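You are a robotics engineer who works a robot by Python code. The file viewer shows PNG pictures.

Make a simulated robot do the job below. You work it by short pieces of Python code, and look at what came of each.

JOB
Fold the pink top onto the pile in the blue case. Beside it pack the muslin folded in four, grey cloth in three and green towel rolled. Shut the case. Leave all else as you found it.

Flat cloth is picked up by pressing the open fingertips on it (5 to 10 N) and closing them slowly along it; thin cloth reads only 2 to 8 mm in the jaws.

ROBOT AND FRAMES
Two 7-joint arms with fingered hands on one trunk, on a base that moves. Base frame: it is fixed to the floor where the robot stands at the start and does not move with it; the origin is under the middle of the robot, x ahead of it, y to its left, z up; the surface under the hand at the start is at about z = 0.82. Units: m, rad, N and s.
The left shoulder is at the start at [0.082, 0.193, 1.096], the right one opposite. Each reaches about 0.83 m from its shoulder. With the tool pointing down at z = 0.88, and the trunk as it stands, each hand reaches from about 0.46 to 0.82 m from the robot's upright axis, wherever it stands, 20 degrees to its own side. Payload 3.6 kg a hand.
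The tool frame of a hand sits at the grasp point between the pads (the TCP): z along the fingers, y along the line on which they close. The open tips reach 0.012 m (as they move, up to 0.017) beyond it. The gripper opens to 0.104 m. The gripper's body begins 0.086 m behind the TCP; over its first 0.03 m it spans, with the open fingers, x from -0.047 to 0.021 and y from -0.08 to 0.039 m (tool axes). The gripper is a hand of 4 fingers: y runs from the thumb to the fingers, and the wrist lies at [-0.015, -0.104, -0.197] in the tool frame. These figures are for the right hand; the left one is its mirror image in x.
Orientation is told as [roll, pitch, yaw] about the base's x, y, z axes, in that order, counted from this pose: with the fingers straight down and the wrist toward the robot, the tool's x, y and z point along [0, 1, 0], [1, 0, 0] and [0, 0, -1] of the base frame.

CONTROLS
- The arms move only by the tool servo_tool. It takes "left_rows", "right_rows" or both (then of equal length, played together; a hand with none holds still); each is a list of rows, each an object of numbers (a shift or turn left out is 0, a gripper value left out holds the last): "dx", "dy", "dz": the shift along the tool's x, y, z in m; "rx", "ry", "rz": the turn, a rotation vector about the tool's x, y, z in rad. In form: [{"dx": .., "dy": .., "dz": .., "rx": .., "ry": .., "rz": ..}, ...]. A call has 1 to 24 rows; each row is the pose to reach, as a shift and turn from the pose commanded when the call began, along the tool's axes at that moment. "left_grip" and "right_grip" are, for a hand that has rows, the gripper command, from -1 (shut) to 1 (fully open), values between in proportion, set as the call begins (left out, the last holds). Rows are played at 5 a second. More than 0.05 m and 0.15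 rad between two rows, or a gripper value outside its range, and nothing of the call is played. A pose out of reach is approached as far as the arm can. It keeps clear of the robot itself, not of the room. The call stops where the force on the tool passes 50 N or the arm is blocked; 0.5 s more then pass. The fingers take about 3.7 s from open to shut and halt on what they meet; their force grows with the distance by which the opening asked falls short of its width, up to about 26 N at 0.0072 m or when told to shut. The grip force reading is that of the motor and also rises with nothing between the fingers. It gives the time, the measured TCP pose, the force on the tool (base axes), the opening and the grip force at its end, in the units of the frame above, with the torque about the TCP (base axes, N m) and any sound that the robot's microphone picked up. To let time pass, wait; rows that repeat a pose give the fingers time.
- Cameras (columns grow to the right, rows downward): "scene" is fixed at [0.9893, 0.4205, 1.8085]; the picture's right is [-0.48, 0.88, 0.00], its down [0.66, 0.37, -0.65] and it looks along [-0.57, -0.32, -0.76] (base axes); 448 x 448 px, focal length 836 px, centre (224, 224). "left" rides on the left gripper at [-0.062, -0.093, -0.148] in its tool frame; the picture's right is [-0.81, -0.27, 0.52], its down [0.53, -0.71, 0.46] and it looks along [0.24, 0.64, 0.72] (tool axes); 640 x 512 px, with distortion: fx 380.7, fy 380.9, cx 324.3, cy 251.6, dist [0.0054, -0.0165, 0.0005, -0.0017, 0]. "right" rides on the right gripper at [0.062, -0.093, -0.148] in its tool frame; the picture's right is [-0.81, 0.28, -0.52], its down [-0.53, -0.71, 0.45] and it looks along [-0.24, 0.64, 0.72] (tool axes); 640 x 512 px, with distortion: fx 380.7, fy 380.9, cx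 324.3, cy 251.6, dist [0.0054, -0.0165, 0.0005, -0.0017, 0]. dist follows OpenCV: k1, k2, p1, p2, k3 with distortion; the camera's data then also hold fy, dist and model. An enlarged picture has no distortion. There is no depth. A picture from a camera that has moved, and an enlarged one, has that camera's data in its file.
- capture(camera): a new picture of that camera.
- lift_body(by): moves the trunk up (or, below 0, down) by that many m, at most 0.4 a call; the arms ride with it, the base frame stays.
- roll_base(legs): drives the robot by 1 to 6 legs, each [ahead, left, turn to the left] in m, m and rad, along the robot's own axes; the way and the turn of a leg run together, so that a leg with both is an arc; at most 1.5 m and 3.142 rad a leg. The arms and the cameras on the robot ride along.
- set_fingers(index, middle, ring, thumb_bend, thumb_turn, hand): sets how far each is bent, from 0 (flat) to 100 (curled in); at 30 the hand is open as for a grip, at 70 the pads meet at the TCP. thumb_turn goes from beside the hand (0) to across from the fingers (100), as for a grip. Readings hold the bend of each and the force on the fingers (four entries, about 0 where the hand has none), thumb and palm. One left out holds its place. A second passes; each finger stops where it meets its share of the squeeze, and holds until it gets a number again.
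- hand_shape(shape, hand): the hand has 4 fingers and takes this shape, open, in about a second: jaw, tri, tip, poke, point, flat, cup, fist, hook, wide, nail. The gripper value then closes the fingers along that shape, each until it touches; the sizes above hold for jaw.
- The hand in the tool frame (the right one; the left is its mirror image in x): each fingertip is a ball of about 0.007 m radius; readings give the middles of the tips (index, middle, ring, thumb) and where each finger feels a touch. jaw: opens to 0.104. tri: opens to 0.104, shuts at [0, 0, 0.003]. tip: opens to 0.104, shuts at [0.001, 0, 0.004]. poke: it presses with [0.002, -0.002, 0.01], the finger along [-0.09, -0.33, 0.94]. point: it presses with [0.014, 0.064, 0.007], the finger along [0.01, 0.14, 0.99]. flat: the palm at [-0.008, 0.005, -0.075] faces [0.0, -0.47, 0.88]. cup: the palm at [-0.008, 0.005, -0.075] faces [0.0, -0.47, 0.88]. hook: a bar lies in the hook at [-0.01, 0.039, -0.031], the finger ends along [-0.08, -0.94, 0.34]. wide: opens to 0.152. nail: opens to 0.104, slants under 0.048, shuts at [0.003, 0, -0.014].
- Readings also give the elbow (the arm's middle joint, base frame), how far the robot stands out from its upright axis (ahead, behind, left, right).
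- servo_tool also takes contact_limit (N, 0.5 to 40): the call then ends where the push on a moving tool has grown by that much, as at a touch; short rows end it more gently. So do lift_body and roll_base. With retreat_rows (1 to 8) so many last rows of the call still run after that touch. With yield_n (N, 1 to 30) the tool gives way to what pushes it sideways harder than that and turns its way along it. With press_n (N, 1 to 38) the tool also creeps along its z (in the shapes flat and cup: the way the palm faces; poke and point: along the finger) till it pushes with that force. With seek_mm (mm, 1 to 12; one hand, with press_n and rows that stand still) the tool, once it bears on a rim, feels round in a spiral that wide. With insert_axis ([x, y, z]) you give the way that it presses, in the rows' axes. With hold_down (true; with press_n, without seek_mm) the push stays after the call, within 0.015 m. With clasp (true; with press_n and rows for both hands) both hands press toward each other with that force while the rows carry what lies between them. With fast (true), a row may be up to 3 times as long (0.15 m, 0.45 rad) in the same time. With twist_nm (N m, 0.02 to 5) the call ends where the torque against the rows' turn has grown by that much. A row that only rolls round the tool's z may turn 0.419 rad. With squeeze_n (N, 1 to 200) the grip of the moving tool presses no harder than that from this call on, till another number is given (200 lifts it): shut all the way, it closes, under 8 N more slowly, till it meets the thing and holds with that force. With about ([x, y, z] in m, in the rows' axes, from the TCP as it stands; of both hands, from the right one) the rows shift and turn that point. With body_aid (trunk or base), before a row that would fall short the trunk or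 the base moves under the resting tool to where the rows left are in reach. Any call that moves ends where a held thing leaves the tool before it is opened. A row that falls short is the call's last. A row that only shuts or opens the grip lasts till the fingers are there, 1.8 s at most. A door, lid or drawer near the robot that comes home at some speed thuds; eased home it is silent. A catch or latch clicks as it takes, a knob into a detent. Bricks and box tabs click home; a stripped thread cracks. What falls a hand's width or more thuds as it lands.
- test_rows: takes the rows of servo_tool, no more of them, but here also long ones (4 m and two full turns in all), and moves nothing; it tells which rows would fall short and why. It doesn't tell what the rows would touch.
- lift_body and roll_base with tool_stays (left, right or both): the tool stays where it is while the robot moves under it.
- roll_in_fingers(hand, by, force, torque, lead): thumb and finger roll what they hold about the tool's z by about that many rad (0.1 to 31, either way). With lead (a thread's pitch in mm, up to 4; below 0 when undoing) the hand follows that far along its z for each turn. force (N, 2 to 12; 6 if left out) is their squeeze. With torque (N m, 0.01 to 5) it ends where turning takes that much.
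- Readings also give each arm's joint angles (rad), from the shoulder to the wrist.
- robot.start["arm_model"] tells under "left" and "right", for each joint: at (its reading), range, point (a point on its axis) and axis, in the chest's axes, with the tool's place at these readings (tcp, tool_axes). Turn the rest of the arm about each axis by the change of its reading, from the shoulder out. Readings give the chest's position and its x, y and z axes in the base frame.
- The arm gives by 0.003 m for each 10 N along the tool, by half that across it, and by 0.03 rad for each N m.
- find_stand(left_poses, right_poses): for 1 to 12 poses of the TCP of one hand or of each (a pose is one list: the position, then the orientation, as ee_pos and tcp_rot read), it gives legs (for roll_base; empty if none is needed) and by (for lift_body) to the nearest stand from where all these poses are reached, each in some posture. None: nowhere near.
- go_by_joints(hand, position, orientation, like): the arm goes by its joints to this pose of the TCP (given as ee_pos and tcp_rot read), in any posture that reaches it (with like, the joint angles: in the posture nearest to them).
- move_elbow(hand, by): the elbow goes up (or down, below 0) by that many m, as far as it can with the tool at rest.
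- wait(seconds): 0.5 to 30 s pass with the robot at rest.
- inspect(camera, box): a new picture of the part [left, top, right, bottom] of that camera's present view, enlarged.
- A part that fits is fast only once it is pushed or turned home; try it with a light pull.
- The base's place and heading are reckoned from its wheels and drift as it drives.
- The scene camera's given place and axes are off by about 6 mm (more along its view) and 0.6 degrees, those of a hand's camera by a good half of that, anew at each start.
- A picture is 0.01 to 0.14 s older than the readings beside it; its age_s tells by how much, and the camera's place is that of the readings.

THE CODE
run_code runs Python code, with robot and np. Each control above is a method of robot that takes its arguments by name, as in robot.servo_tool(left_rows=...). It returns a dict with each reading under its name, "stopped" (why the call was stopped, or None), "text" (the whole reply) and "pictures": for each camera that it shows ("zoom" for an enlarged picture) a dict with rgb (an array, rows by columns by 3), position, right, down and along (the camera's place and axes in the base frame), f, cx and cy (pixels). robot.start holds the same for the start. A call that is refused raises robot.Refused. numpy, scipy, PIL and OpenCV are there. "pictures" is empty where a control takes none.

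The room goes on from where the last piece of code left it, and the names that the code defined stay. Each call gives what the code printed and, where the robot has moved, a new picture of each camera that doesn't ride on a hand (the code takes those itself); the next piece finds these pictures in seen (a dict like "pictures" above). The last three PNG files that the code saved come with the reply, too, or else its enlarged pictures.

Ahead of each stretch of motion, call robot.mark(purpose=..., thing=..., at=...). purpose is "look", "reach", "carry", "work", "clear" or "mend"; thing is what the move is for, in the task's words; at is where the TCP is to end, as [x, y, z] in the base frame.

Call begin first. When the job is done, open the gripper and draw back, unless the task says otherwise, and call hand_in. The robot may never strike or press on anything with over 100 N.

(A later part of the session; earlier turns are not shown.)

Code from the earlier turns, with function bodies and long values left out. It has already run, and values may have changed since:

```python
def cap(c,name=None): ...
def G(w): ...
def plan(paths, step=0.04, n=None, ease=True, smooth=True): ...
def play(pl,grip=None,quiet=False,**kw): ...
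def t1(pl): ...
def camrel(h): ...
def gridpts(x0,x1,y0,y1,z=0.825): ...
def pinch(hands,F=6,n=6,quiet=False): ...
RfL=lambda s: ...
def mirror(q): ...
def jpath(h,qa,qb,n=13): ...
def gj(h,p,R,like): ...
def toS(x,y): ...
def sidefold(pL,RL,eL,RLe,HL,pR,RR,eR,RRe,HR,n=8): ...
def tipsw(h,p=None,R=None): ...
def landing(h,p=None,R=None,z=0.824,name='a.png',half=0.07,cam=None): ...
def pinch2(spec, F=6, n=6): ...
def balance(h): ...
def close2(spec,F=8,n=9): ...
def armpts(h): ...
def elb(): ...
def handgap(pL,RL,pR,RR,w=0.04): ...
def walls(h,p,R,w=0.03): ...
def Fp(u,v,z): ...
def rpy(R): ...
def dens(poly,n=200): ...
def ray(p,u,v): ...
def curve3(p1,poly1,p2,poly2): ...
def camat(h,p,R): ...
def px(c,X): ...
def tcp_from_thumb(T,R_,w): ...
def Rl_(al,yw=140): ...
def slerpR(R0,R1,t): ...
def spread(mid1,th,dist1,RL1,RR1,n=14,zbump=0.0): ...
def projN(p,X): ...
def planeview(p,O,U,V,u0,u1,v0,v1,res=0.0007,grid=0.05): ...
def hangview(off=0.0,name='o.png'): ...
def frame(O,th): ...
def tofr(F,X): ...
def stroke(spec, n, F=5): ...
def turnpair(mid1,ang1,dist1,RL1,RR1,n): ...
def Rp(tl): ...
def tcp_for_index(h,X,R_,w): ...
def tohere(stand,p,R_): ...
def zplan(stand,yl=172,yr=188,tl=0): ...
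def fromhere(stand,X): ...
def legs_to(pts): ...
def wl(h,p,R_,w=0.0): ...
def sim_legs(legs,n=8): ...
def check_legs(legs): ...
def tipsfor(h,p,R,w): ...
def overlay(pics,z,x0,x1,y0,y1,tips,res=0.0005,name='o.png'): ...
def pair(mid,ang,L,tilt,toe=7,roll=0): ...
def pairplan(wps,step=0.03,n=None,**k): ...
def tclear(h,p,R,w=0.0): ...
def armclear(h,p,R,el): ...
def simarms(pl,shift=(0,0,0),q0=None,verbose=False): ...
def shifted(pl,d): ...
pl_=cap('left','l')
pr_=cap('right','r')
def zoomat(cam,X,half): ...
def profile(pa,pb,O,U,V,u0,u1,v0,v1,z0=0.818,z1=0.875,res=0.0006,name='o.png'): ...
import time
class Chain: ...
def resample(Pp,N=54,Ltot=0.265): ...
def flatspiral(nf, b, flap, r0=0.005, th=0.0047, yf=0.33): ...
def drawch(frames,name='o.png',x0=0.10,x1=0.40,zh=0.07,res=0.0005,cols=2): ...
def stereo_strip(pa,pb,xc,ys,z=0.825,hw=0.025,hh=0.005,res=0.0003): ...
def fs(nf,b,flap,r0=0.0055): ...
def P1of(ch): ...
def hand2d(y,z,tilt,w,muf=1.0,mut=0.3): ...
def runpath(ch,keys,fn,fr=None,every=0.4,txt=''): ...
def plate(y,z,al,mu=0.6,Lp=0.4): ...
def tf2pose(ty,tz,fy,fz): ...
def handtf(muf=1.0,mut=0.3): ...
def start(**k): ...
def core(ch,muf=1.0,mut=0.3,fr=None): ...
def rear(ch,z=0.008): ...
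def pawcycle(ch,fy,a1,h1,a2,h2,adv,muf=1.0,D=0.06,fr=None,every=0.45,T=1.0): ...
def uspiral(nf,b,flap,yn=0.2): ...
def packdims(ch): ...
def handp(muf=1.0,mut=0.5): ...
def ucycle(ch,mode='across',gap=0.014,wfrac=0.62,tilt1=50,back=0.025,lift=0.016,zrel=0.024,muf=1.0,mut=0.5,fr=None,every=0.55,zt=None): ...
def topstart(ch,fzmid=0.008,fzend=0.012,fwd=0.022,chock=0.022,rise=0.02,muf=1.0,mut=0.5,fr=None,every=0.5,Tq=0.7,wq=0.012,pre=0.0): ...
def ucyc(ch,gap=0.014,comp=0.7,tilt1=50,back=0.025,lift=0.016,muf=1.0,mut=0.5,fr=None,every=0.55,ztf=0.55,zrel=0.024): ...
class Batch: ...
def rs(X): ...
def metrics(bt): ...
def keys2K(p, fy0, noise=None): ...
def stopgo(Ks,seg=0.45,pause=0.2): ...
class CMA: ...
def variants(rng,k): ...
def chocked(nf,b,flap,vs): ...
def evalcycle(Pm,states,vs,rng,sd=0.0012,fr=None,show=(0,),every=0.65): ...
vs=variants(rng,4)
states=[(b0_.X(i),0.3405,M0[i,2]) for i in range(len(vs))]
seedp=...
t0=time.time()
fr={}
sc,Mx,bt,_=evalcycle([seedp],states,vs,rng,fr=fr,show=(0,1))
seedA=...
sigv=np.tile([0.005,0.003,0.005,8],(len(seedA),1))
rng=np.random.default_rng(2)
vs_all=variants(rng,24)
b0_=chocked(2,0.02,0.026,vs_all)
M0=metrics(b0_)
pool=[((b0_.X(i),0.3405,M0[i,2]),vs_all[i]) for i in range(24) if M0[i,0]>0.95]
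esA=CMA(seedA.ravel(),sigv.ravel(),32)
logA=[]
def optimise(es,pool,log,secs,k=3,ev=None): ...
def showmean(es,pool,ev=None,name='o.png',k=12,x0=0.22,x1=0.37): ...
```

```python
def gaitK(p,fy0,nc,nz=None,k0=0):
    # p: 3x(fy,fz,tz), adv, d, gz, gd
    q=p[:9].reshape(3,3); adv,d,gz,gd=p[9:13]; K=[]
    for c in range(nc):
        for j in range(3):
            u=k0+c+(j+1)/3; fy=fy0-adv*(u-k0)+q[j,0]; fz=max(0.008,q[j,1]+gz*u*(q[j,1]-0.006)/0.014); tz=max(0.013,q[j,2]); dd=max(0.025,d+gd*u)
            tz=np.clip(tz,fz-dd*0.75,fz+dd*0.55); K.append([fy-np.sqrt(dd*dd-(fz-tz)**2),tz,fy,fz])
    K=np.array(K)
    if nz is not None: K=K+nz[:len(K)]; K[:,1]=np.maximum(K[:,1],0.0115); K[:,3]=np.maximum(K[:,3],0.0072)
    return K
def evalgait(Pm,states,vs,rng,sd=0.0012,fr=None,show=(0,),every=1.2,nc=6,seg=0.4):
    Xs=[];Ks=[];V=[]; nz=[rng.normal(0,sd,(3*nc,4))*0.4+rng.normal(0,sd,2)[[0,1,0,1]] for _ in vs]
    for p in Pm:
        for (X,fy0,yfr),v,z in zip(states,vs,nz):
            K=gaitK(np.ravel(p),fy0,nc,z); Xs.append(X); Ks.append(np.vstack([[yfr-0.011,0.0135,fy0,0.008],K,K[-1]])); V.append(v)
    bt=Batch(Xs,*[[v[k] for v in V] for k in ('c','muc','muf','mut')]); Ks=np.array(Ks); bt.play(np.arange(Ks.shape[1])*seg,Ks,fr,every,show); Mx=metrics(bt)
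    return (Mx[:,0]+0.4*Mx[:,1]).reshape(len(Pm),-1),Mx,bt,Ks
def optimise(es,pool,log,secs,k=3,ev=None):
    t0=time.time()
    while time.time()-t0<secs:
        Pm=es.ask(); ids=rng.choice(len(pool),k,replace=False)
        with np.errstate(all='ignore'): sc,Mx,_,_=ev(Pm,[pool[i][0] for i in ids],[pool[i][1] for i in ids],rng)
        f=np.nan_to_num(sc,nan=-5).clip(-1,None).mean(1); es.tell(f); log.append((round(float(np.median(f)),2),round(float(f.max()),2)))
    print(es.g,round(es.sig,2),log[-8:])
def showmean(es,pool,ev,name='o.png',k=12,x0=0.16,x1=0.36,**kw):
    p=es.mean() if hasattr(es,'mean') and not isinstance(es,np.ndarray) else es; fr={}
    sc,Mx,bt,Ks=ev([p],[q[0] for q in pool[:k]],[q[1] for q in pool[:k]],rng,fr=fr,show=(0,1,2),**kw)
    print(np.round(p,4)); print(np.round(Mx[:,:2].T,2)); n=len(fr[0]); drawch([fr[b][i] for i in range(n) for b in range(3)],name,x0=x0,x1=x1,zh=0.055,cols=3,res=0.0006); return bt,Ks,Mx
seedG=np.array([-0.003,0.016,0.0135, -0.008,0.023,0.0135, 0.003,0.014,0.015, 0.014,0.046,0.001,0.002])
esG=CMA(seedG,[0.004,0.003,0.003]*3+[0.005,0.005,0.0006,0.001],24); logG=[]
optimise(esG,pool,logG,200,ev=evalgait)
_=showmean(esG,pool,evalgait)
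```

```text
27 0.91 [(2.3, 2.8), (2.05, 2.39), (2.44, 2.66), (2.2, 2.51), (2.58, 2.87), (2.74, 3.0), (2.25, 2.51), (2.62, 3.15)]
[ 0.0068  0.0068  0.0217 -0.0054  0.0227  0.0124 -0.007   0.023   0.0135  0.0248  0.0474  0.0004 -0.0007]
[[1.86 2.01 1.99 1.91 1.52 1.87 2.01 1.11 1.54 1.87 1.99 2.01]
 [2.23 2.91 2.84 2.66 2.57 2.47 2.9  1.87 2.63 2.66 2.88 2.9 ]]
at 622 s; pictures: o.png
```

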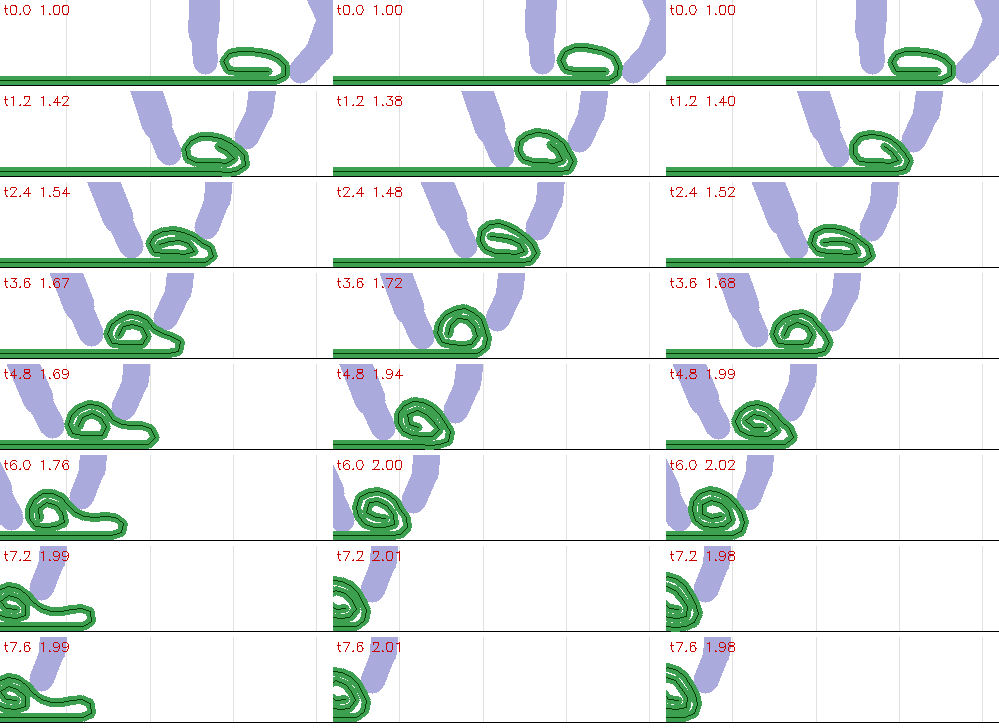

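```python
def lagged(ts,Ks,tau=0.13,dt=0.1):
    Ks=np.array(Ks); tt=np.arange(0,ts[-1]+1e-9,dt); out=np.empty((len(Ks),len(tt),4)); x=Ks[:,0].copy(); ts=np.array(ts)
    for i,t in enumerate(tt):
        j=min(np.searchsorted(ts,t,'right')-1,len(ts)-2); u=(t-ts[j])/(ts[j+1]-ts[j]); k=Ks[:,j]*(1-u)+Ks[:,j+1]*u
        x+=(k-x)*(1-np.exp(-dt/tau)); out[:,i]=x
    return tt,out
def fixK(K):
    K=np.array(K,float); K[:,1]=np.maximum(K[:,1],0.013); K[:,3]=np.maximum(K[:,3],0.008)
    D=(K[:,2]-K[:,0])+1j*(K[:,3]-K[:,1]); d=np.clip(np.abs(D),0.023,0.09); a=np.clip(np.angle(D),-0.6,0.85)
    K[:,2]=K[:,0]+d*np.cos(a); K[:,3]=np.maximum(K[:,1]+d*np.sin(a),0.008); return K
def startK(p,yh,yf):
    q=p[:16].reshape(4,4).copy(); q[:,0]+=yh; q[:,2]+=yh
    K=fixK(np.vstack([[yh-0.010,0.0135,yf+0.013,0.008],q]))
    return K
def evalstart(Pm,states,vs,rng,sd=0.0015,fr=None,show=(0,),every=0.9,nc=2):
    Xs=[];Ks=[];V=[]; nz=[rng.normal(0,sd,(5+3*nc+1,4))*0.35+rng.normal(0,sd,2)[[0,1,0,1]]*[1,0.6,1,0.6] for _ in vs]
    for p in Pm:
        for (X,yh,yf),v,z in zip(states,vs,nz):
            K=startK(p,yh,yf); g=np.r_[p[16:27],0.0004,0.0]; Kg=gaitK(g,K[-1,2],nc+1)[:3*nc+1]; K=np.vstack([K,Kg])+z
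            K[:,1]=np.maximum(K[:,1],0.0115); K[:,3]=np.maximum(K[:,3],0.0072); Xs.append(X); Ks.append(K); V.append(v)
    Ks=np.array(Ks); ts=[0]; idx=[0]
    for j in range(1,Ks.shape[1]):
        ts.append(ts[-1]+0.6); idx.append(j)
        if j<=4 or (j-5)%3==0: ts.append(ts[-1]+0.3); idx.append(j)
    bt=Batch(Xs,*[[v[k] for v in V] for k in ('c','muc','muf','mut')]); bt.play(*lagged(ts,Ks[:,idx]),fr,every,show); Mx=metrics(bt)
    pen=np.maximum(0,Mx[:,3]+0.004-Ks[:,-1,2])*30+np.maximum(0,np.array([x[0,0] for x in Xs])-bt.Z[:,0].real-0.03)*4
    return (Mx[:,0]+0.4*Mx[:,1]-pen).reshape(len(Pm),-1),Mx,bt,Ks
vs_all=variants(rng,32)
bt=Batch([rs(flatspiral(1,0,0.044+rng.uniform(-0.003,0.003),r0=0.0055,th=0.0057,yf=0.337)) for v in vs_all],*[[v[k] for v in vs_all] for k in ('c','muc','muf','mut')]); bt.run(0.6)
pool0=[((bt.X(i),bt.X(i)[-1,0],bt.X(i)[:,0].max()),vs_all[i]) for i in range(32)]
optimise(esG,pool,logG,60,ev=evalgait); print(np.round(esG.mean(),4))
seedS=np.r_[-0.009,0.0135,0.040,0.008, -0.009,0.0135,0.026,0.016, -0.020,0.0135,0.014,0.022, -0.036,0.0135,0.010,0.020, esG.mean()[:11]]
esS=CMA(seedS,[0.003,0.0015,0.003,0.003]*4+[0.003,0.002,0.002]*3+[0.004,0.003],28); logS=[]
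optimise(esS,pool0,logS,200,ev=evalstart)
_=showmean(esS,pool0,evalstart,x0=0.18,x1=0.38)
```

```text
35 0.84 [(2.72, 3.04), (2.43, 2.8), (2.21, 2.52), (2.65, 3.06), (2.27, 2.55), (2.61, 3.02), (2.49, 2.86), (2.13, 2.62)]
[ 0.0079  0.0053  0.0284 -0.0034  0.0228  0.0115 -0.0066  0.0212  0.0174  0.0303  0.0487  0.0007 -0.0011]
21 1.3 [(1.79, 2.02), (1.89, 2.1), (1.98, 2.13), (1.96, 2.17), (1.94, 2.13), (1.98, 2.23), (2.03, 2.32), (1.6, 1.89)]
[-0.0036  0.0072  0.0292  0.001  -0.0011  0.0134  0.0225  0.0021 -0.0139  0.0109  0.0197  0.0171 -0.0352  0.0138  0.0165  0.0156  0.0073  0.0065
  0.0148 -0.0096  0.0201  0.0207 -0.0019  0.0109  0.0177 -0.0053  0.038 ]
[[0.99 1.09 0.91 0.68 1.08 1.01 0.69 0.97 0.63 1.1  0.94 0.72]
 [3.07 3.17 2.44 2.56 3.18 3.35 2.52 2.77 1.95 3.22 2.83 2.63]]
at 622 s; pictures: o.png
```

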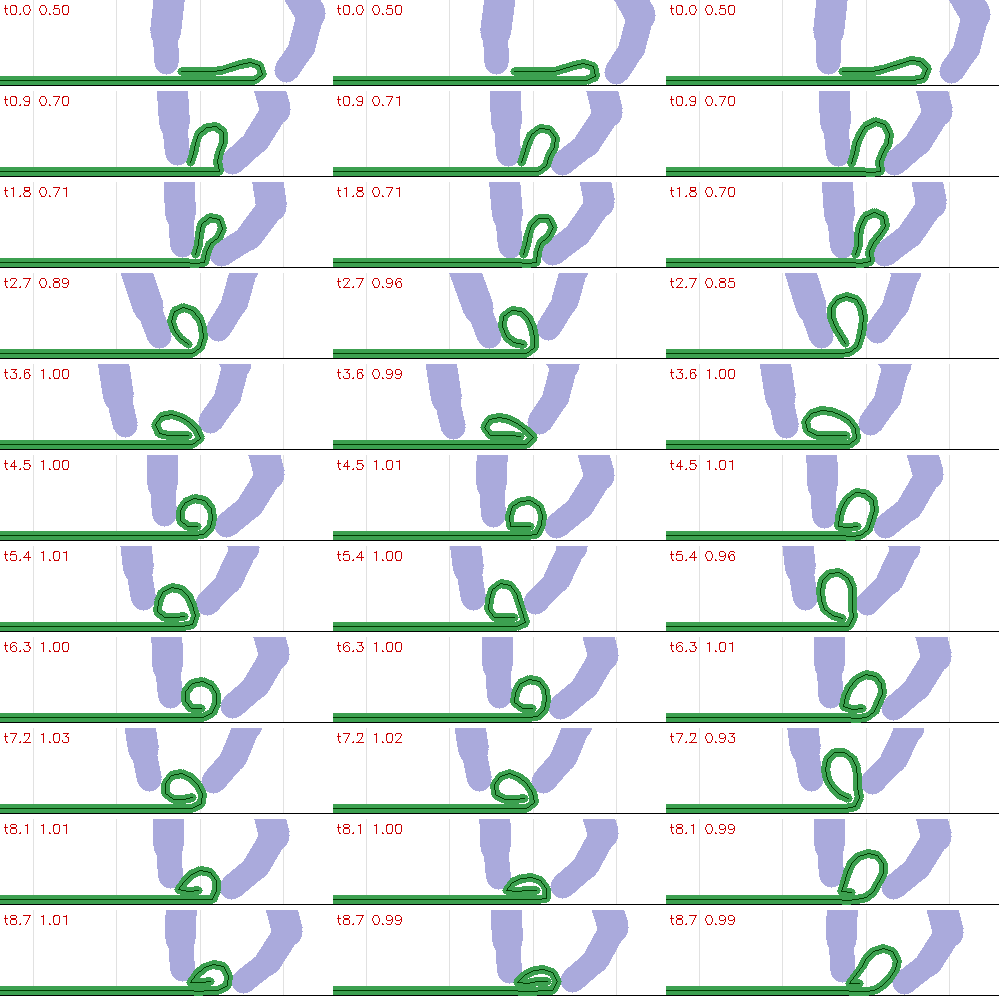

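```python
def mkbatch(Xs,V): return Batch(Xs,*[[v[k] for v in V] for k in ('c','muc','muf','mut')])
SK=np.array([[-0.009,0.0135,0.030,0.008],[-0.009,0.0135,0.019,0.011],[-0.022,0.0135,0.012,0.019],[-0.042,0.0135,0.005,0.018],[-0.034,0.020,0.012,0.008]])
def runstart(SK,pool0,fr=None,sd=0.0015):
    Ks=[]
    for (X,yh,yf),v in pool0:
        q=SK.copy(); q[:,0]+=yh; q[:,2]+=yh; K=np.vstack([[yh-0.010,0.0135,yf+0.013,0.008],q])+rng.normal(0,sd,(len(SK)+1,4))*0.35+rng.normal(0,sd,2)[[0,1,0,1]]*[1,0.6,1,0.6]
        K[:,1]=np.maximum(K[:,1],0.0115); K[:,3]=np.maximum(K[:,3],0.0072); Ks.append(K)
    bt=mkbatch([p[0][0] for p in pool0],[p[1] for p in pool0]); ts,KK=stopgo(Ks,0.6,0.4); bt.play(*lagged(ts,KK),fr,1.0,(0,1,2)); return bt,np.array(Ks),metrics(bt)
fr={}; bt,Ks,Mx=runstart(SK,pool0,fr); print(np.round(Mx[:,0],2)); print(np.round(Mx[:,1],2)); print(np.round(Ks[:,-1,2]-Mx[:,3],3))
n=len(fr[0]); drawch([fr[b][i] for i in range(n) for b in range(3)],'a.png',x0=0.18,x1=0.38,zh=0.055,cols=3,res=0.0006)
pool1=[((bt.X(i),Ks[i,-1],None),pool0[i][1]) for i in range(len(pool0)) if Mx[i,0]>0.9]
def gaitK2(p,fy0,nc,k0=0):
    # cycle: A (finger up/forward), B, C (finger low = chock). p: A(fy,fz,tz) B(fy,fz,tz) Ctz adv d gz gd
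    Afy,Afz,Atz,Bfy,Bfz,Btz,Ctz,adv,d,gz,gd=p[:11]; K=[]
    for c in range(nc):
        u=k0+c; dd=max(0.028,d+gd*u); y=fy0-adv*c
        for fy,fz,tz in ((y+Afy,Afz+gz*u,Atz),(y+Bfy,Bfz+gz*u,Btz),(y-adv,0.008,Ctz+gz*u)):
            fz=max(fz,0.008); tz=np.clip(max(0.013,tz),fz-dd*0.6,fz+dd*0.45); K.append([fy-np.sqrt(dd*dd-(fz-tz)**2),tz,fy,fz])
    return np.array(K)
def evalgait2(Pm,states,vs,rng,sd=0.0013,fr=None,show=(0,),every=1.9,nc=5,k0=0):
    Xs=[];Ks=[];V=[]; nz=[rng.normal(0,sd,(3*nc,4))*0.35+rng.normal(0,sd,2)[[0,1,0,1]]*[0,0.7,0,0.7] for _ in vs]
    for p in Pm:
        for (X,K0,_),v,z in zip(states,vs,nz):
            K=gaitK2(p,K0[2],nc,k0)+z; K[:,1]=np.maximum(K[:,1],0.0115); K[:,3]=np.maximum(K[:,3],0.0072); Xs.append(X); Ks.append(np.vstack([K0,K])); V.append(v)
    Ks=np.array(Ks); ts=[0]; idx=[0]
    for j in range(1,Ks.shape[1]):
        ts.append(ts[-1]+(0.6,0.6,0.4)[j%3]); idx.append(j)
        if j%3==0: ts.append(ts[-1]+0.3); idx.append(j)
    bt=mkbatch(Xs,V); bt.play(*lagged(ts,Ks[:,idx]),fr,every,show); Mx=metrics(bt)
    pen=np.maximum(0,Mx[:,3]+0.005-Ks[:,-1,2])*30+np.maximum(0,np.array([x[0,0] for x in Xs])-bt.Z[:,0].real-0.04)*2
    return (Mx[:,0]+0.25*Mx[:,1]-pen).reshape(len(Pm),-1),Mx,bt,Ks
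seedG2=np.array([-0.022,0.023,0.013,-0.034,0.023,0.015,0.025,0.026,0.047,0.0007,0.0])
esH=CMA(seedG2,[0.004,0.003,0.002,0.004,0.003,0.002,0.003,0.004,0.003,0.0005,0.0006],24); logH=[]
optimise(esH,pool1,logH,220,ev=evalgait2)
_=showmean(esH,pool1,evalgait2,x0=0.12,x1=0.32)
```

```text
[1.07 1.05 1.04 0.97 1.01 1.03 1.05 1.04 1.04 1.05 1.03 1.04 1.05 1.06 0.97 1.03 1.07 1.04 0.97 1.03 1.06 1.05 1.04 1.01 1.03 1.03 1.05 1.03 0.96
 1.07 1.07 0.63]
[2.55 2.54 2.44 2.66 2.62 2.54 2.55 2.59 2.57 2.56 2.58 2.56 2.62 2.54 2.62 2.58 2.59 2.58 2.64 2.66 2.59 2.49 2.68 2.53 2.66 2.65 2.55 2.53 2.61
 2.58 2.58 1.78]
[0.008 0.007 0.009 0.009 0.01  0.007 0.007 0.009 0.008 0.007 0.008 0.009 0.009 0.008 0.009 0.008 0.008 0.009 0.009 0.008 0.007 0.004 0.009 0.009
 0.009 0.009 0.007 0.009 0.009 0.007 0.008 0.008]
22 1.27 [(1.55, 1.68), (1.61, 1.85), (1.61, 1.91), (1.58, 1.8), (1.6, 1.79), (1.5, 1.71), (1.59, 1.92), (1.68, 1.79)]
[-0.0164  0.0229  0.02   -0.0161  0.0151  0.0109  0.0102  0.0042  0.0458 -0.0002 -0.0015]
[[1.03 1.21 1.   0.98 1.04 1.04 0.98 1.01 0.98 1.21 0.99 1.02]
 [2.78 2.73 2.51 2.64 2.77 2.73 2.61 2.77 2.64 2.88 2.63 2.57]]
at 622 s; pictures: a.png, o.png
```

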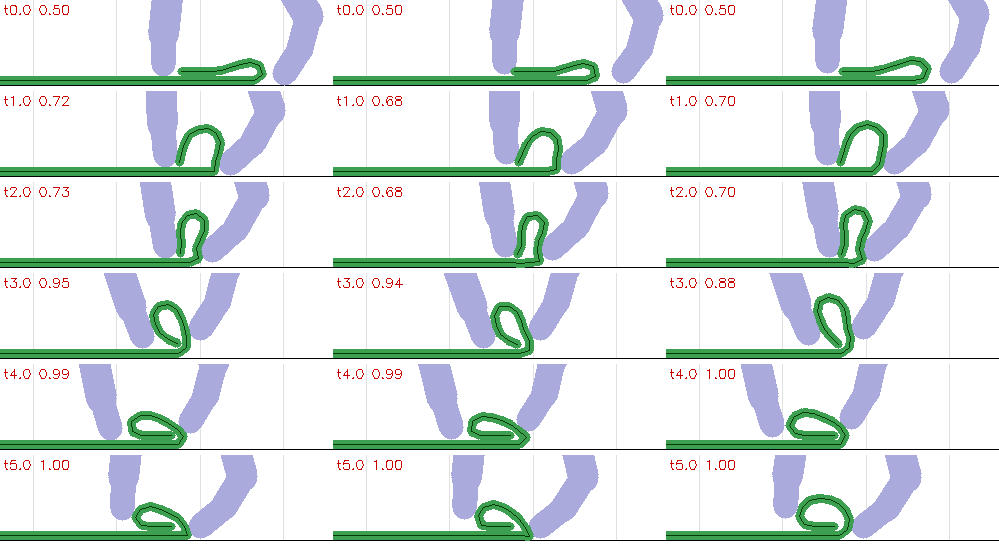

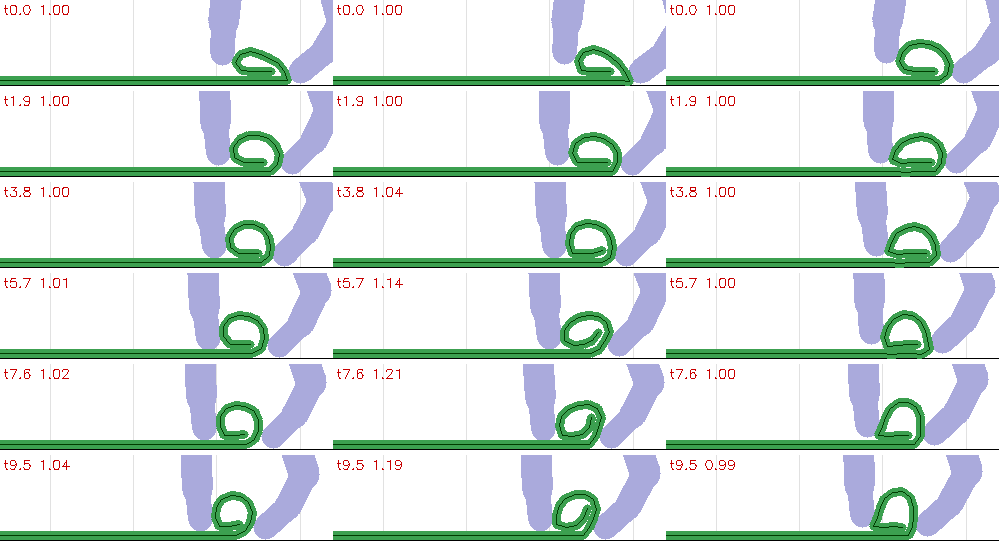

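```python
pG=esG.mean(); print(np.round(gaitK(pG,0.3405,2),4))
fr={}; sc,Mx,bt,Ks=evalgait([pG],[q[0] for q in pool[:16]],[q[1] for q in pool[:16]],rng,fr=fr,show=(1,),every=0.2,nc=4)
print(np.round(Mx[:,:2].T,2)); print(np.round([[q[1][k] for q in pool[:16]] for k in ('c','muc','muf','mut')],3))
drawch(fr[1][:24],x0=0.19,x1=0.37,zh=0.05,cols=3,res=0.0005)
sc,Mx,bt,Ks=evalgait([pG],[q[0] for q in pool[:16]],[q[1] for q in pool[:16]],rng,nc=4,seg=0.9); print(np.round(Mx[:,:2].T,2))
```

```text
[[0.2944 0.0284 0.3383 0.008 ]
 [0.2701 0.013  0.3169 0.0233]
 [0.2563 0.0174 0.3037 0.0219]
 [0.2654 0.0284 0.308  0.008 ]
 [0.2411 0.013  0.2867 0.0241]
 [0.2271 0.0174 0.2734 0.0226]]
[[1.48 2.02 1.85 1.74 2.   1.65 2.01 1.45 1.64 1.73 1.68 1.55 0.86 1.57 1.66 0.62]
 [2.09 2.91 2.71 2.75 2.9  2.48 2.96 1.75 2.51 2.72 2.71 2.6  1.98 2.56 2.56 1.85]]
[[0.011 0.012 0.011 0.012 0.013 0.012 0.011 0.011 0.013 0.012 0.013 0.013 0.011 0.013 0.012 0.011]
 [0.449 0.664 0.629 0.635 0.642 0.556 0.762 0.352 0.725 0.597 0.607 0.47  0.319 0.718 0.683 0.391]
 [1.089 0.713 0.937 0.854 0.835 1.135 0.883 0.721 0.987 1.117 1.098 0.914 1.021 0.831 0.844 0.962]
 [0.31  0.286 0.348 0.662 0.372 0.754 0.701 0.825 0.514 0.535 0.574 0.391 0.547 0.883 0.378 0.323]]
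[[1.49 2.01 1.91 1.99 1.55 1.8  2.01 0.63 1.65 1.85 1.64 1.64 1.39 1.72 2.03 1.36]
 [1.96 2.92 2.8  2.87 2.62 2.75 2.93 1.76 2.63 2.64 2.57 2.47 1.68 2.72 2.89 1.91]]
at 622 s; pictures: o.png
```

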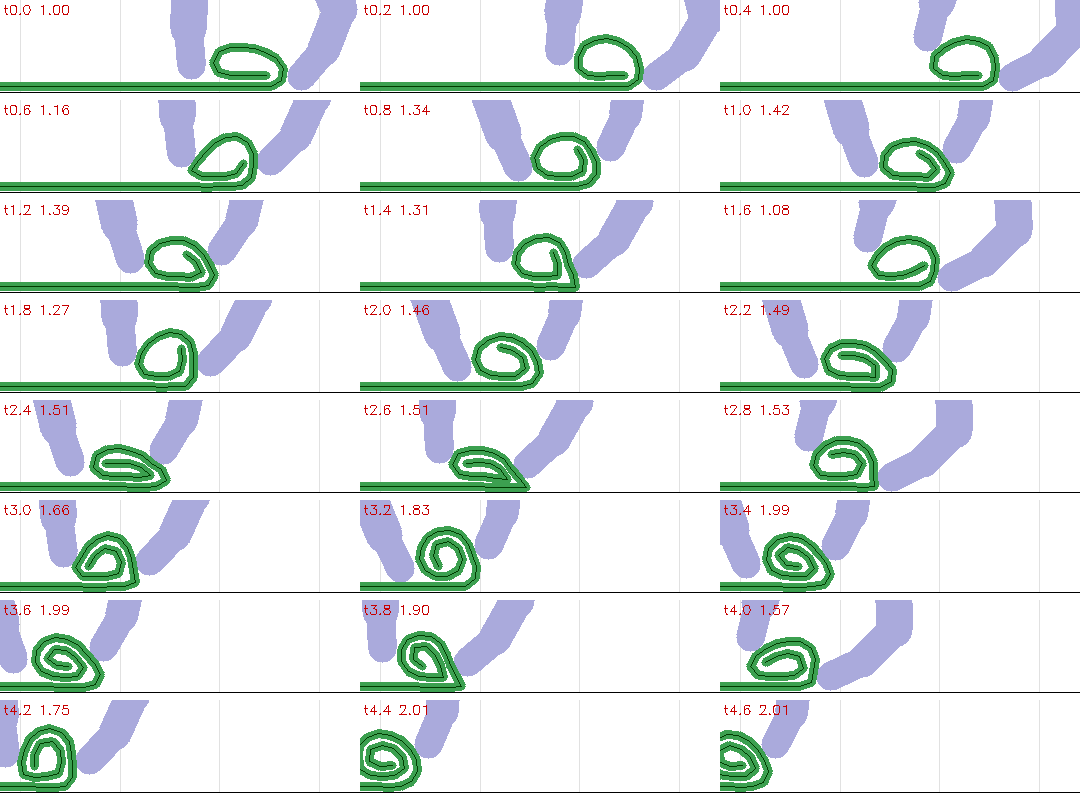

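```python
def fixW(K):
    K=np.array(K,float); K[:,1]=np.maximum(K[:,1],0.013); K[:,3]=np.maximum(K[:,3],0.008)
    for k in K:
        D=(k[2]-k[0])+1j*(k[3]-k[1]); d=np.clip(abs(D),0.022,0.09); a=np.clip(np.angle(D),-0.66,0.8)
        k[0]=k[2]-d*np.cos(a); k[1]=max(0.013,k[3]-d*np.sin(a))
    return K
def walkK(p):
    # cage, power, power end, thumb up, thumb press, finger back, finger down, thumb off
    c_ty,c_tz, a_ty,a_fy,a_fz, b_ty,b_tz,b_fy,b_fz, u_ty,u_tz, p_ty,p_tz,p_fy,p_fz, k_fy,k_fz, d_fy, o_ty,o_tz=p
    return fixW([[c_ty,c_tz,-0.002,0.008],[a_ty,0.013,a_fy,a_fz],[b_ty,b_tz,b_fy,b_fz],[u_ty,u_tz,b_fy,b_fz],[p_ty,p_tz,p_fy,p_fz],[p_ty,p_tz,k_fy,k_fz],[p_ty,p_tz,d_fy,0.008],[o_ty,o_tz,d_fy,0.008]])
def evalwalk(Pm,states,vs,rng,sd=0.0013,fr=None,show=(0,),every=0.7):
    Xs=[];Ks=[];V=[]; nz=[rng.normal(0,sd,(8,4))*0.35+rng.normal(0,sd,2)[[0,1,0,1]]*[0,0.8,0,0.8] for _ in vs]
    for p in Pm:
        W_=walkK(p)
        for (X,K0,_),v,z in zip(states,vs,nz):
            K=W_+z+[K0[2],0,K0[2],0]; K[:,1]=np.maximum(K[:,1],0.0115); K[:,3]=np.maximum(K[:,3],0.0072); Xs.append(X); Ks.append(np.vstack([K0,K])); V.append(v)
    Ks=np.array(Ks); ts,KK=stopgo(Ks,0.45,0.25); bt=mkbatch(Xs,V); bt.play(*lagged(ts,KK,0.08),fr,every,show); Mx=metrics(bt)
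    pen=np.maximum(0,Mx[:,3]+0.006-Ks[:,-1,2])*30+np.maximum(0,Ks[:,-1,0]+0.002-Mx[:,2])*30
    return (Mx[:,0]+0.4*Mx[:,1]-pen).reshape(len(Pm),-1),Mx,bt,Ks
seedW=np.array([-0.044,0.02, -0.066,-0.023,0.023, -0.082,0.016,-0.036,0.022, -0.068,0.039, -0.058,0.025,-0.036,0.022, -0.016,0.02, -0.018, -0.072,0.034])
_=showmean(seedW,pool1,evalwalk,x0=0.19,x1=0.37,k=16,name='a.png')
esW=CMA(seedW,np.full(20,0.003),28); logW=[]
optimise(esW,pool1,logW,220,ev=evalwalk)
_=showmean(esW,pool1,evalwalk,x0=0.19,x1=0.37,k=16)
```

```text
[-0.044  0.02  -0.066 -0.023  0.023 -0.082  0.016 -0.036  0.022 -0.068  0.039 -0.058  0.025 -0.036  0.022 -0.016  0.02  -0.018 -0.072  0.034]
[[1.02 1.14 1.21 1.06 1.07 1.05 0.97 1.17 1.04 1.   1.02 1.03 1.29 1.07 1.06 1.12]
 [2.31 2.52 2.53 2.31 2.34 2.34 2.45 2.64 2.5  2.47 2.28 2.19 2.79 2.54 2.35 2.42]]
35 0.9 [(2.37, 2.81), (2.34, 2.74), (2.53, 2.78), (2.0, 2.66), (2.48, 2.81), (2.59, 2.8), (2.56, 2.75), (2.23, 2.69)]
[-0.0466  0.0281 -0.0619 -0.0303  0.0287 -0.0907  0.0187 -0.0422  0.0265 -0.0592  0.0422 -0.0553  0.0166 -0.0431  0.0279 -0.0169  0.0171 -0.0259
 -0.0686  0.0227]
[[1.62 1.6  1.6  1.34 1.61 1.63 1.49 1.66 1.39 1.65 1.62 1.67 1.58 1.41 1.61 1.64]
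 [2.94 2.89 2.75 2.65 2.95 2.86 2.86 2.93 2.79 2.89 2.8  2.94 2.97 2.49 2.96 2.93]]
at 622 s; pictures: a.png, o.png
```

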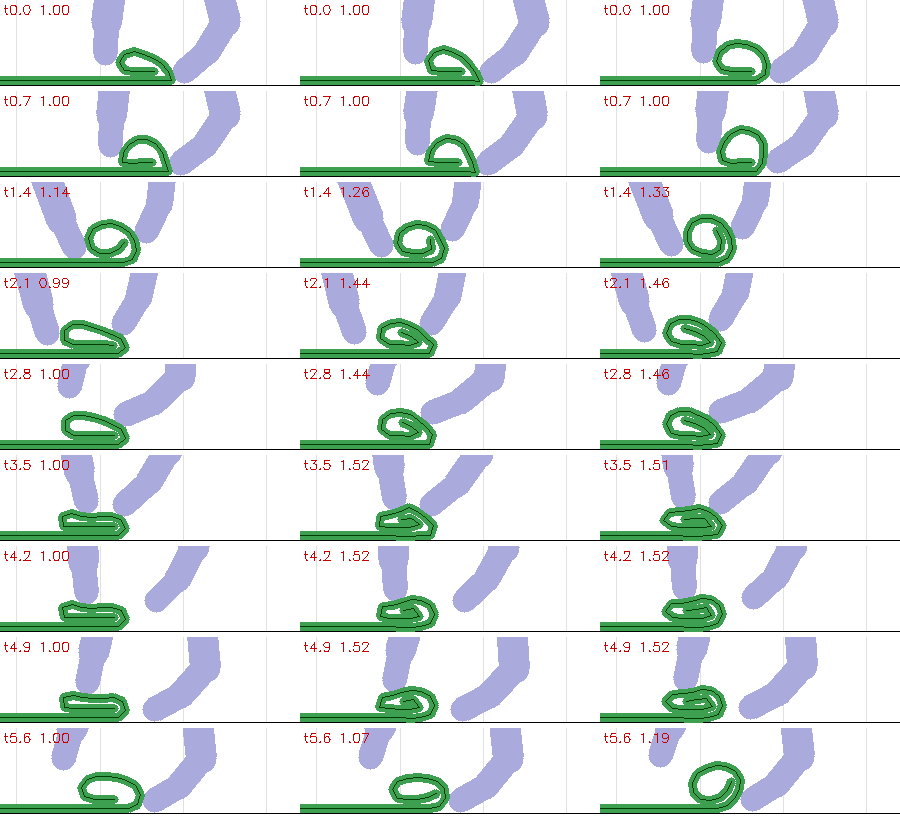

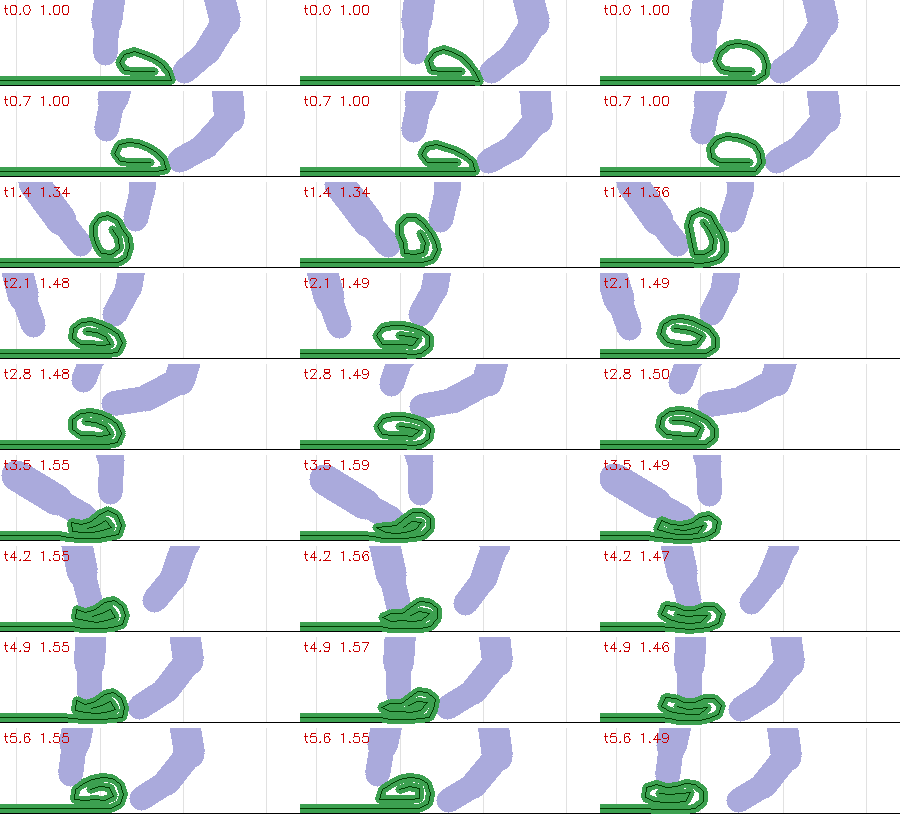

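```python
def fixW2(K):
    K=np.array(K,float); K[:,1]=np.maximum(K[:,1],0.013); K[:,3]=np.maximum(K[:,3],0.008)
    for k in K:
        D=(k[2]-k[0])+1j*(k[3]-k[1]); d=np.clip(abs(D),0.023,0.09); a=np.clip(np.angle(D),-0.6,0.65)
        k[0]=k[2]-d*np.cos(a); k[1]=max(0.013,k[3]-d*np.sin(a))
    return K
def cycK(p,nl):
    c_ty,c_tz,c_fy,c_fz, a_ty,a_tz,a_fy,a_fz, b_ty,b_tz,b_fy,b_fz, u_ty,u_tz, p_ty, k_fy, d_fy=p; pz=0.0055*nl+0.0045
    return fixW2([[c_ty,c_tz,c_fy,c_fz],[a_ty,a_tz,a_fy,a_fz],[b_ty,b_tz,b_fy,b_fz],[u_ty,u_tz,b_fy,b_fz],[p_ty,pz,b_fy,b_fz],[p_ty,pz,k_fy,b_fz-0.003],[p_ty,pz,d_fy,0.008]])
def mkeval(nl):
    def ev(Pm,states,vs,rng,sd=0.0016,fr=None,show=(0,),every=0.7):
        Xs=[];Ks=[];V=[]; nz=[rng.normal(0,sd,(7,4))*0.35+rng.normal(0,sd,2)[[0,1,0,1]]*[0.6,0.7,0.6,0.7] for _ in vs]
        for p in Pm:
            W_=cycK(p,nl)
            for (X,K0,_),v,z in zip(states,vs,nz):
                y0=X[:,0].max()+0.0095; K=W_+z+[y0,0,y0,0]; K[:,1]=np.maximum(K[:,1],0.0115); K[:,3]=np.maximum(K[:,3],0.0072); Xs.append(X); Ks.append(np.vstack([K0,K])); V.append(v)
        Ks=np.array(Ks); ts,KK=stopgo(Ks,0.45,0.25); bt=mkbatch(Xs,V); bt.play(*lagged(ts,KK,0.08),fr,every,show); Mx=metrics(bt)
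        pen=np.maximum(0,Mx[:,3]+0.0085-Ks[:,-1,2])*40+np.maximum(0,Ks[:,-1,2]-Mx[:,3]-0.016)*10+np.maximum(0,Mx[:,2]+0.004-Ks[:,-1,0])*20
        return (np.minimum(Mx[:,0],nl/2-0.3)+0.4*Mx[:,1]-pen).reshape(len(Pm),-1),Mx,bt,Ks
    return ev
ev1=mkeval(4)
seed1=np.array([-0.044,0.026,-0.002,0.008, -0.062,0.013,-0.029,0.028, -0.086,0.018,-0.041,0.026, -0.070,0.041, -0.063,-0.018,-0.020])
es1=CMA(seed1,np.full(17,0.0025),28); log1=[]
optimise(es1,pool1,log1,200,ev=ev1)
bt,Ks,Mx=showmean(es1,pool1,ev1,x0=0.19,x1=0.37,k=31)
```

```text
39 0.94 [(2.62, 2.76), (1.29, 2.2), (1.87, 2.48), (2.02, 2.79), (2.19, 2.51), (2.56, 2.79), (2.57, 2.74), (2.45, 2.78)]
[-0.0474  0.0266 -0.0023  0.0048 -0.0573  0.0156 -0.0247  0.0226 -0.0938  0.0144 -0.0428  0.0279 -0.0694  0.0451 -0.0573 -0.0243 -0.0165]
[[1.49 1.62 1.62 1.56 1.55 1.61 1.61 1.62 1.6  1.59 1.63 1.59 1.61 1.61 1.07 1.59 1.62 1.61 1.62 0.62 1.65 1.58 1.62 1.61 1.62 1.62 1.45 1.62 1.42
  1.61 1.63]
 [2.86 2.96 2.79 2.96 2.96 2.95 2.93 2.95 2.99 2.83 2.96 2.9  2.98 2.86 2.51 2.92 2.97 2.94 3.04 1.84 3.   2.82 2.93 2.92 2.99 2.98 2.67 2.88 2.8
  2.98 2.95]]
at 622 s; pictures: o.png
```

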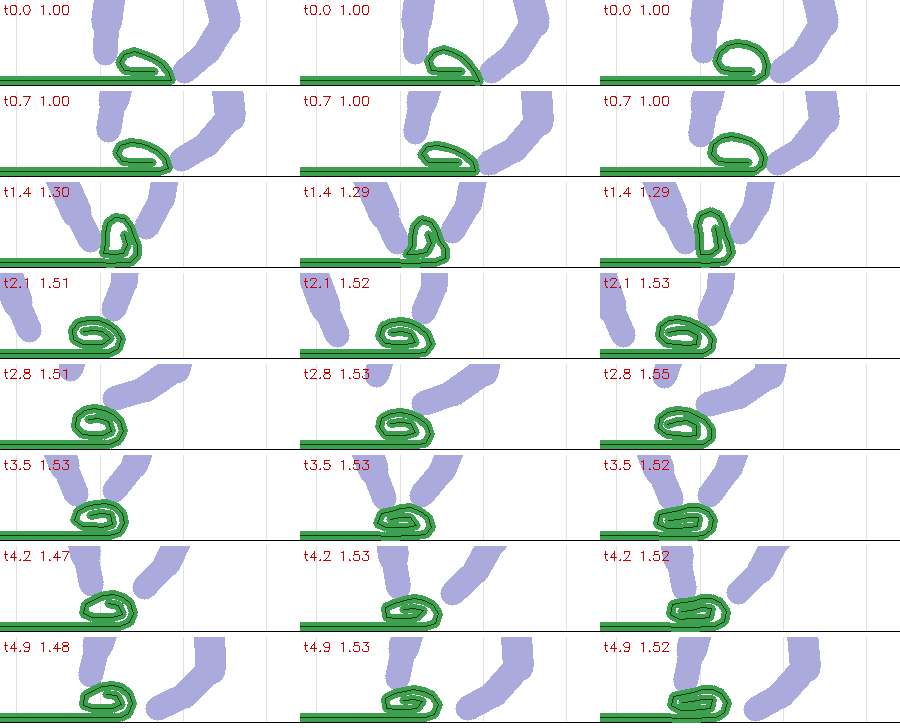

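```python
pool2=[((bt.X(i),Ks[i,-1],None),pool1[i][1]) for i in range(len(Mx)) if Mx[i,0]>1.4]
ev2=mkeval(5)
seed2=np.array([-0.046,0.028,-0.002,0.008, -0.062,0.016,-0.024,0.026, -0.098,0.016,-0.044,0.033, -0.072,0.050, -0.060,-0.022,-0.016])
es2=CMA(seed2,np.full(17,0.0028),28); log2=[]
optimise(es2,pool2,log2,240,ev=ev2)
bt2,Ks2,Mx2=showmean(es2,pool2,ev2,x0=0.17,x1=0.35,k=len(pool2))
```

```text
43 0.81 [(3.12, 3.34), (2.98, 3.32), (3.09, 3.36), (3.25, 3.35), (3.33, 3.36), (3.28, 3.35), (3.29, 3.32), (3.33, 3.37)]
[-0.0503  0.0253 -0.0098 -0.0024 -0.0606  0.0218 -0.0281  0.0204 -0.096   0.0125 -0.0394  0.0243 -0.0657  0.048  -0.062  -0.0266 -0.0359]
[[2.08 2.07 1.6  2.07 2.07 2.07 1.61 2.07 2.07 2.07 2.07 2.07 2.05 2.06 2.08 2.06 1.88 2.08 2.07 2.06 2.02 2.06 2.07 2.06 2.07 2.05 1.94 2.06 2.05]
 [3.25 3.21 2.65 3.25 3.27 3.23 2.69 3.24 3.26 3.15 3.26 3.09 3.27 3.11 3.22 3.27 3.03 3.26 3.27 3.13 3.06 3.17 3.26 3.26 3.08 3.11 3.17 3.23 3.13]]
at 622 s; pictures: o.png
```

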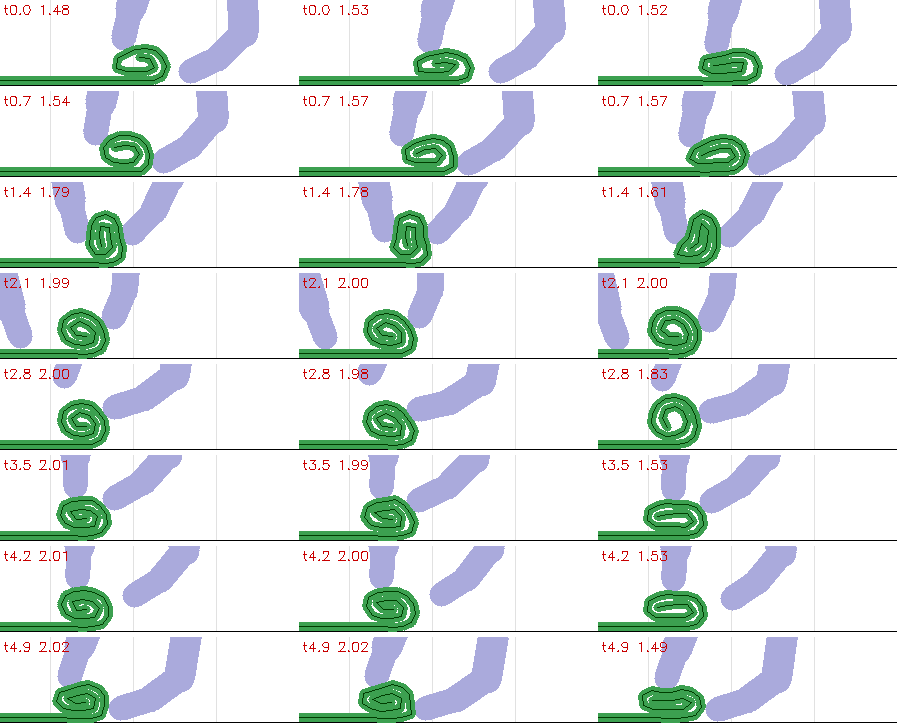

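```python
ZT=0.8217; LR=0.156; TOE=10; XR=1.000; ANG=0.0; YOFF={'left':0.0,'right':0.0}; ZOFF={'left':0.0,'right':0.0}
def tfpair(k):
    ty,tz,fy,fz=k; D=(fy-ty)+1j*(fz-tz); d=abs(D); ct=np.cos(np.radians(TOE)); st=np.sin(np.radians(TOE))
    w=max(0.0,(d+0.003*st)/ct-0.0158); tl=np.degrees(np.angle(D)+0.001/d)
    A=pair([XR,0,0],ANG,LR,tl,TOE); out={}
    for h,(p,R) in zip(('left','right'),A):
        s=-1 if h=='left' else 1; f=R@np.array([0.002*s,w/2+0.0077,0.0042])
        out[h]=(np.array([p[0],fy+p[1]+YOFF[h]-f[1],ZT+ZOFF[h]+fz-f[2]]),R)
    return out,w,tl
def tfnow(h):
    t=tipsw(h); f=t[0]*0.76+t[1]*0.24; return np.array([t[3,1],t[3,2]-ZT,f[1],f[2]-ZT])
def tfplan(keys,k0=None,pad=0,nmin=2):
    k0=KL if k0 is None else k0; rows=[]
    for k in keys:
        k=np.array(k,float); _,w0,t0_=tfpair(k0); _,w1,t1_=tfpair(k)
        n=int(max(np.ceil(abs(w1-w0)/0.0056-0.2),np.ceil(abs(t1_-t0_)/7.5),np.ceil(np.abs(k-k0).max()/0.010),nmin))
        rows+=[k0+(k-k0)*(i+1)/n for i in range(n)]; k0=k
    rows+=[k0]*pad; Q=[tfpair(k)[0] for k in rows]
    return {h:[q[h] for q in Q] for h in ('left','right')},tfpair(k0)[1],k0
def tfgo(keys,pad=0,grip=True,nmin=2,**kw):
    global KL
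    pl,w,k=tfplan(keys,pad=pad,nmin=nmin); tt=t1(pl)
    if tt!=['every row is in reach']: print(tt); return None
    r=play(pl,grip={'left':G(w),'right':G(w)} if grip else None,quiet=True,**kw); KL=k; tfsay(r); return r
def tfsay(r):
    print('t=%.1f stop=%s'%(r['t'],r['stopped']))
    for h in ('left','right'): print(' ',h,np.round(tfnow(h),4),'tilt %.0f'%-np.degrees(r[h+'_tcp_rot'][1]),'F',r[h+'_force'],'w %.4f gf %.1f'%(r[h+'_gripper_width'],r[h+'_gripper_force']))
for k in [(0.283,0.0135,0.358,0.008),(0.25,0.013,0.28,0.03),(0.25,0.045,0.276,0.028)]:
    q,w,tl=tfpair(k); print(np.round(q['left'][0],4),round(w,4),round(tl),handgap(*q['left'],*q['right'],w))
KL=np.array([0.261,0.057,0.327,0.052])
K0=(0.283,0.0135,0.358,0.008); q,w,_=tfpair(K0); q1,_,_=tfpair((0.283,0.032,0.358,0.028))
pl=plan({h:[q1[h],q[h]] for h in q},step=0.012)
print(t1(pl),len(pl['left']))
print(t1({h:[tfpair(k)[0][h] for k in [K0,(0.286,0.0135,0.3145,0.011),(0.25,0.013,0.28,0.03),(0.25,0.045,0.276,0.028),(0.2,0.013,0.23,0.03),(0.16,0.045,0.186,0.028)]] for h in q}))
```

```text
[0.922  0.321  0.8361] 0.0611 -3 0.024
[0.922  0.2633 0.8465] 0.0197 31 0.024
[0.922  0.2652 0.8612] 0.0163 -31 0.024
['every row is in reach'] 6
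['every row is in reach']
at 622 s; pictures: scene
```

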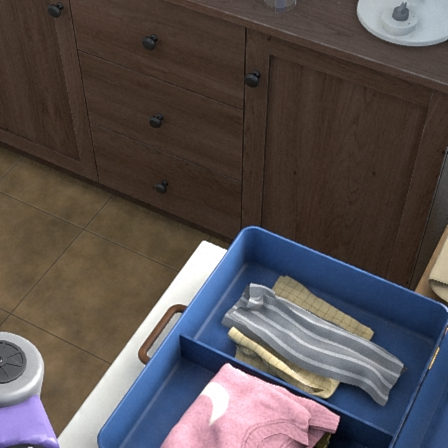

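```python
robot.mark(purpose='reach',thing='green towel',at=[0.922,0.321,0.836])
r=play(pl,grip={'left':G(w),'right':G(w)},quiet=True); KL=np.array(K0); tfsay(r)
def look(y0=None,y1=None,z=0.833,name='o.png'):
    global pl_,pr_
    pl_=cap('left','l'); pr_=cap('right','r'); yc=(KL[0]+KL[2])/2
    overlay([pl_,pr_],z,XR-0.15,XR+0.15,y0 or yc-0.13,y1 or yc+0.07,[tipsw('left'),tipsw('right')],res=0.0005,name=name)
look()
```

```text
t=623.4 stop=None
  left [0.2833 0.0131 0.3567 0.0088] tilt -3 F [0.2, 0.2, 0.2] w 0.0594 gf 0.0
  right [0.2843 0.013  0.3573 0.0077] tilt -3 F [0.4, 0.5, 0.8] w 0.0594 gf 0.1
at 623 s; pictures: scene, l.png, r.png, o.png
```

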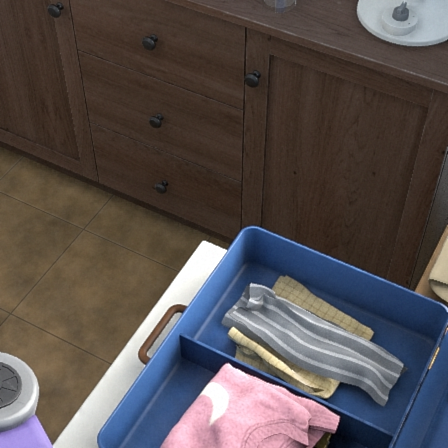

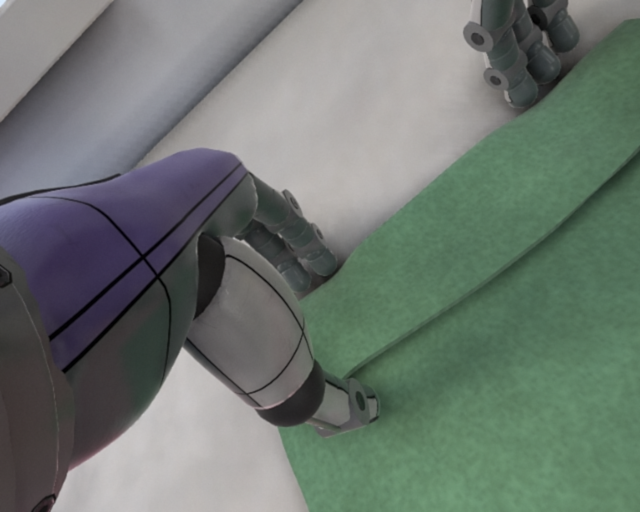

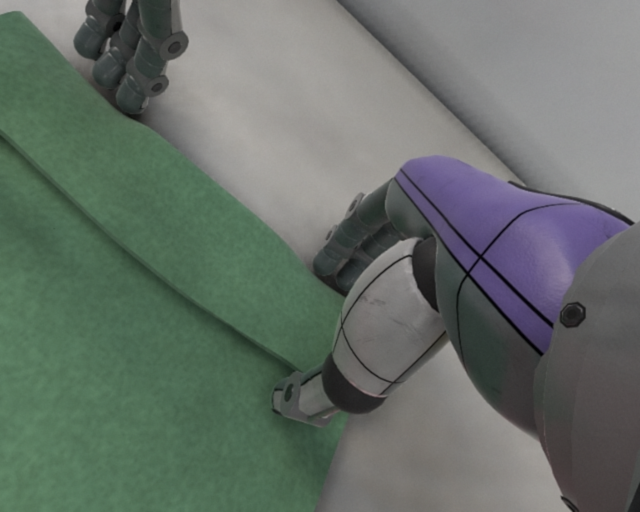

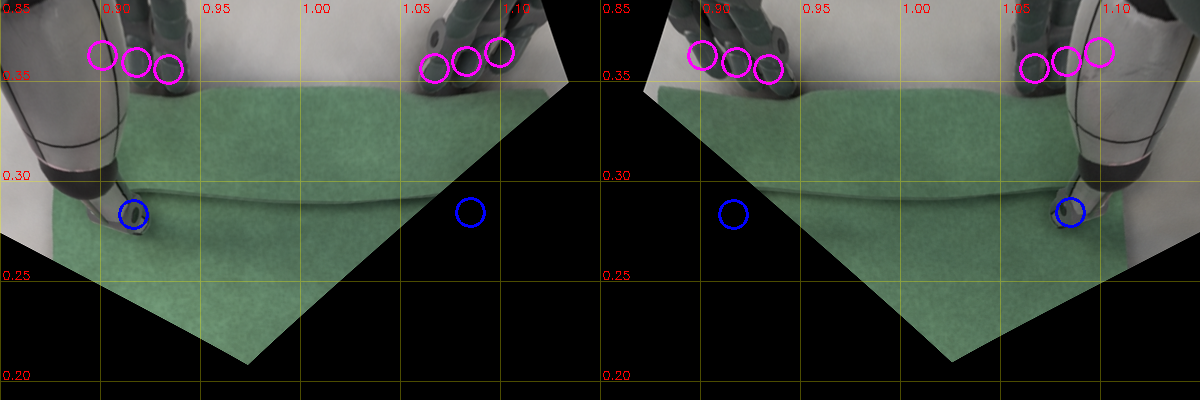

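```python
robot.mark(purpose='work',thing='green towel',at=[0.922,0.30,0.837])
r=tfgo([(0.285,0.0135,0.326,0.008),(0.285,0.0135,0.316,0.0105)],pad=1)
look()
```

```text
t=625.7 stop=None
  left [0.2871 0.013  0.3109 0.0109] tilt -4 F [-0.4, 0.6, 0.0] w 0.0103 gf 0.9
  right [0.2863 0.0142 0.3109 0.0113] tilt -4 F [0.5, 0.2, 1.3] w 0.0110 gf 0.8
at 626 s; pictures: scene, l.png, r.png, o.png
```

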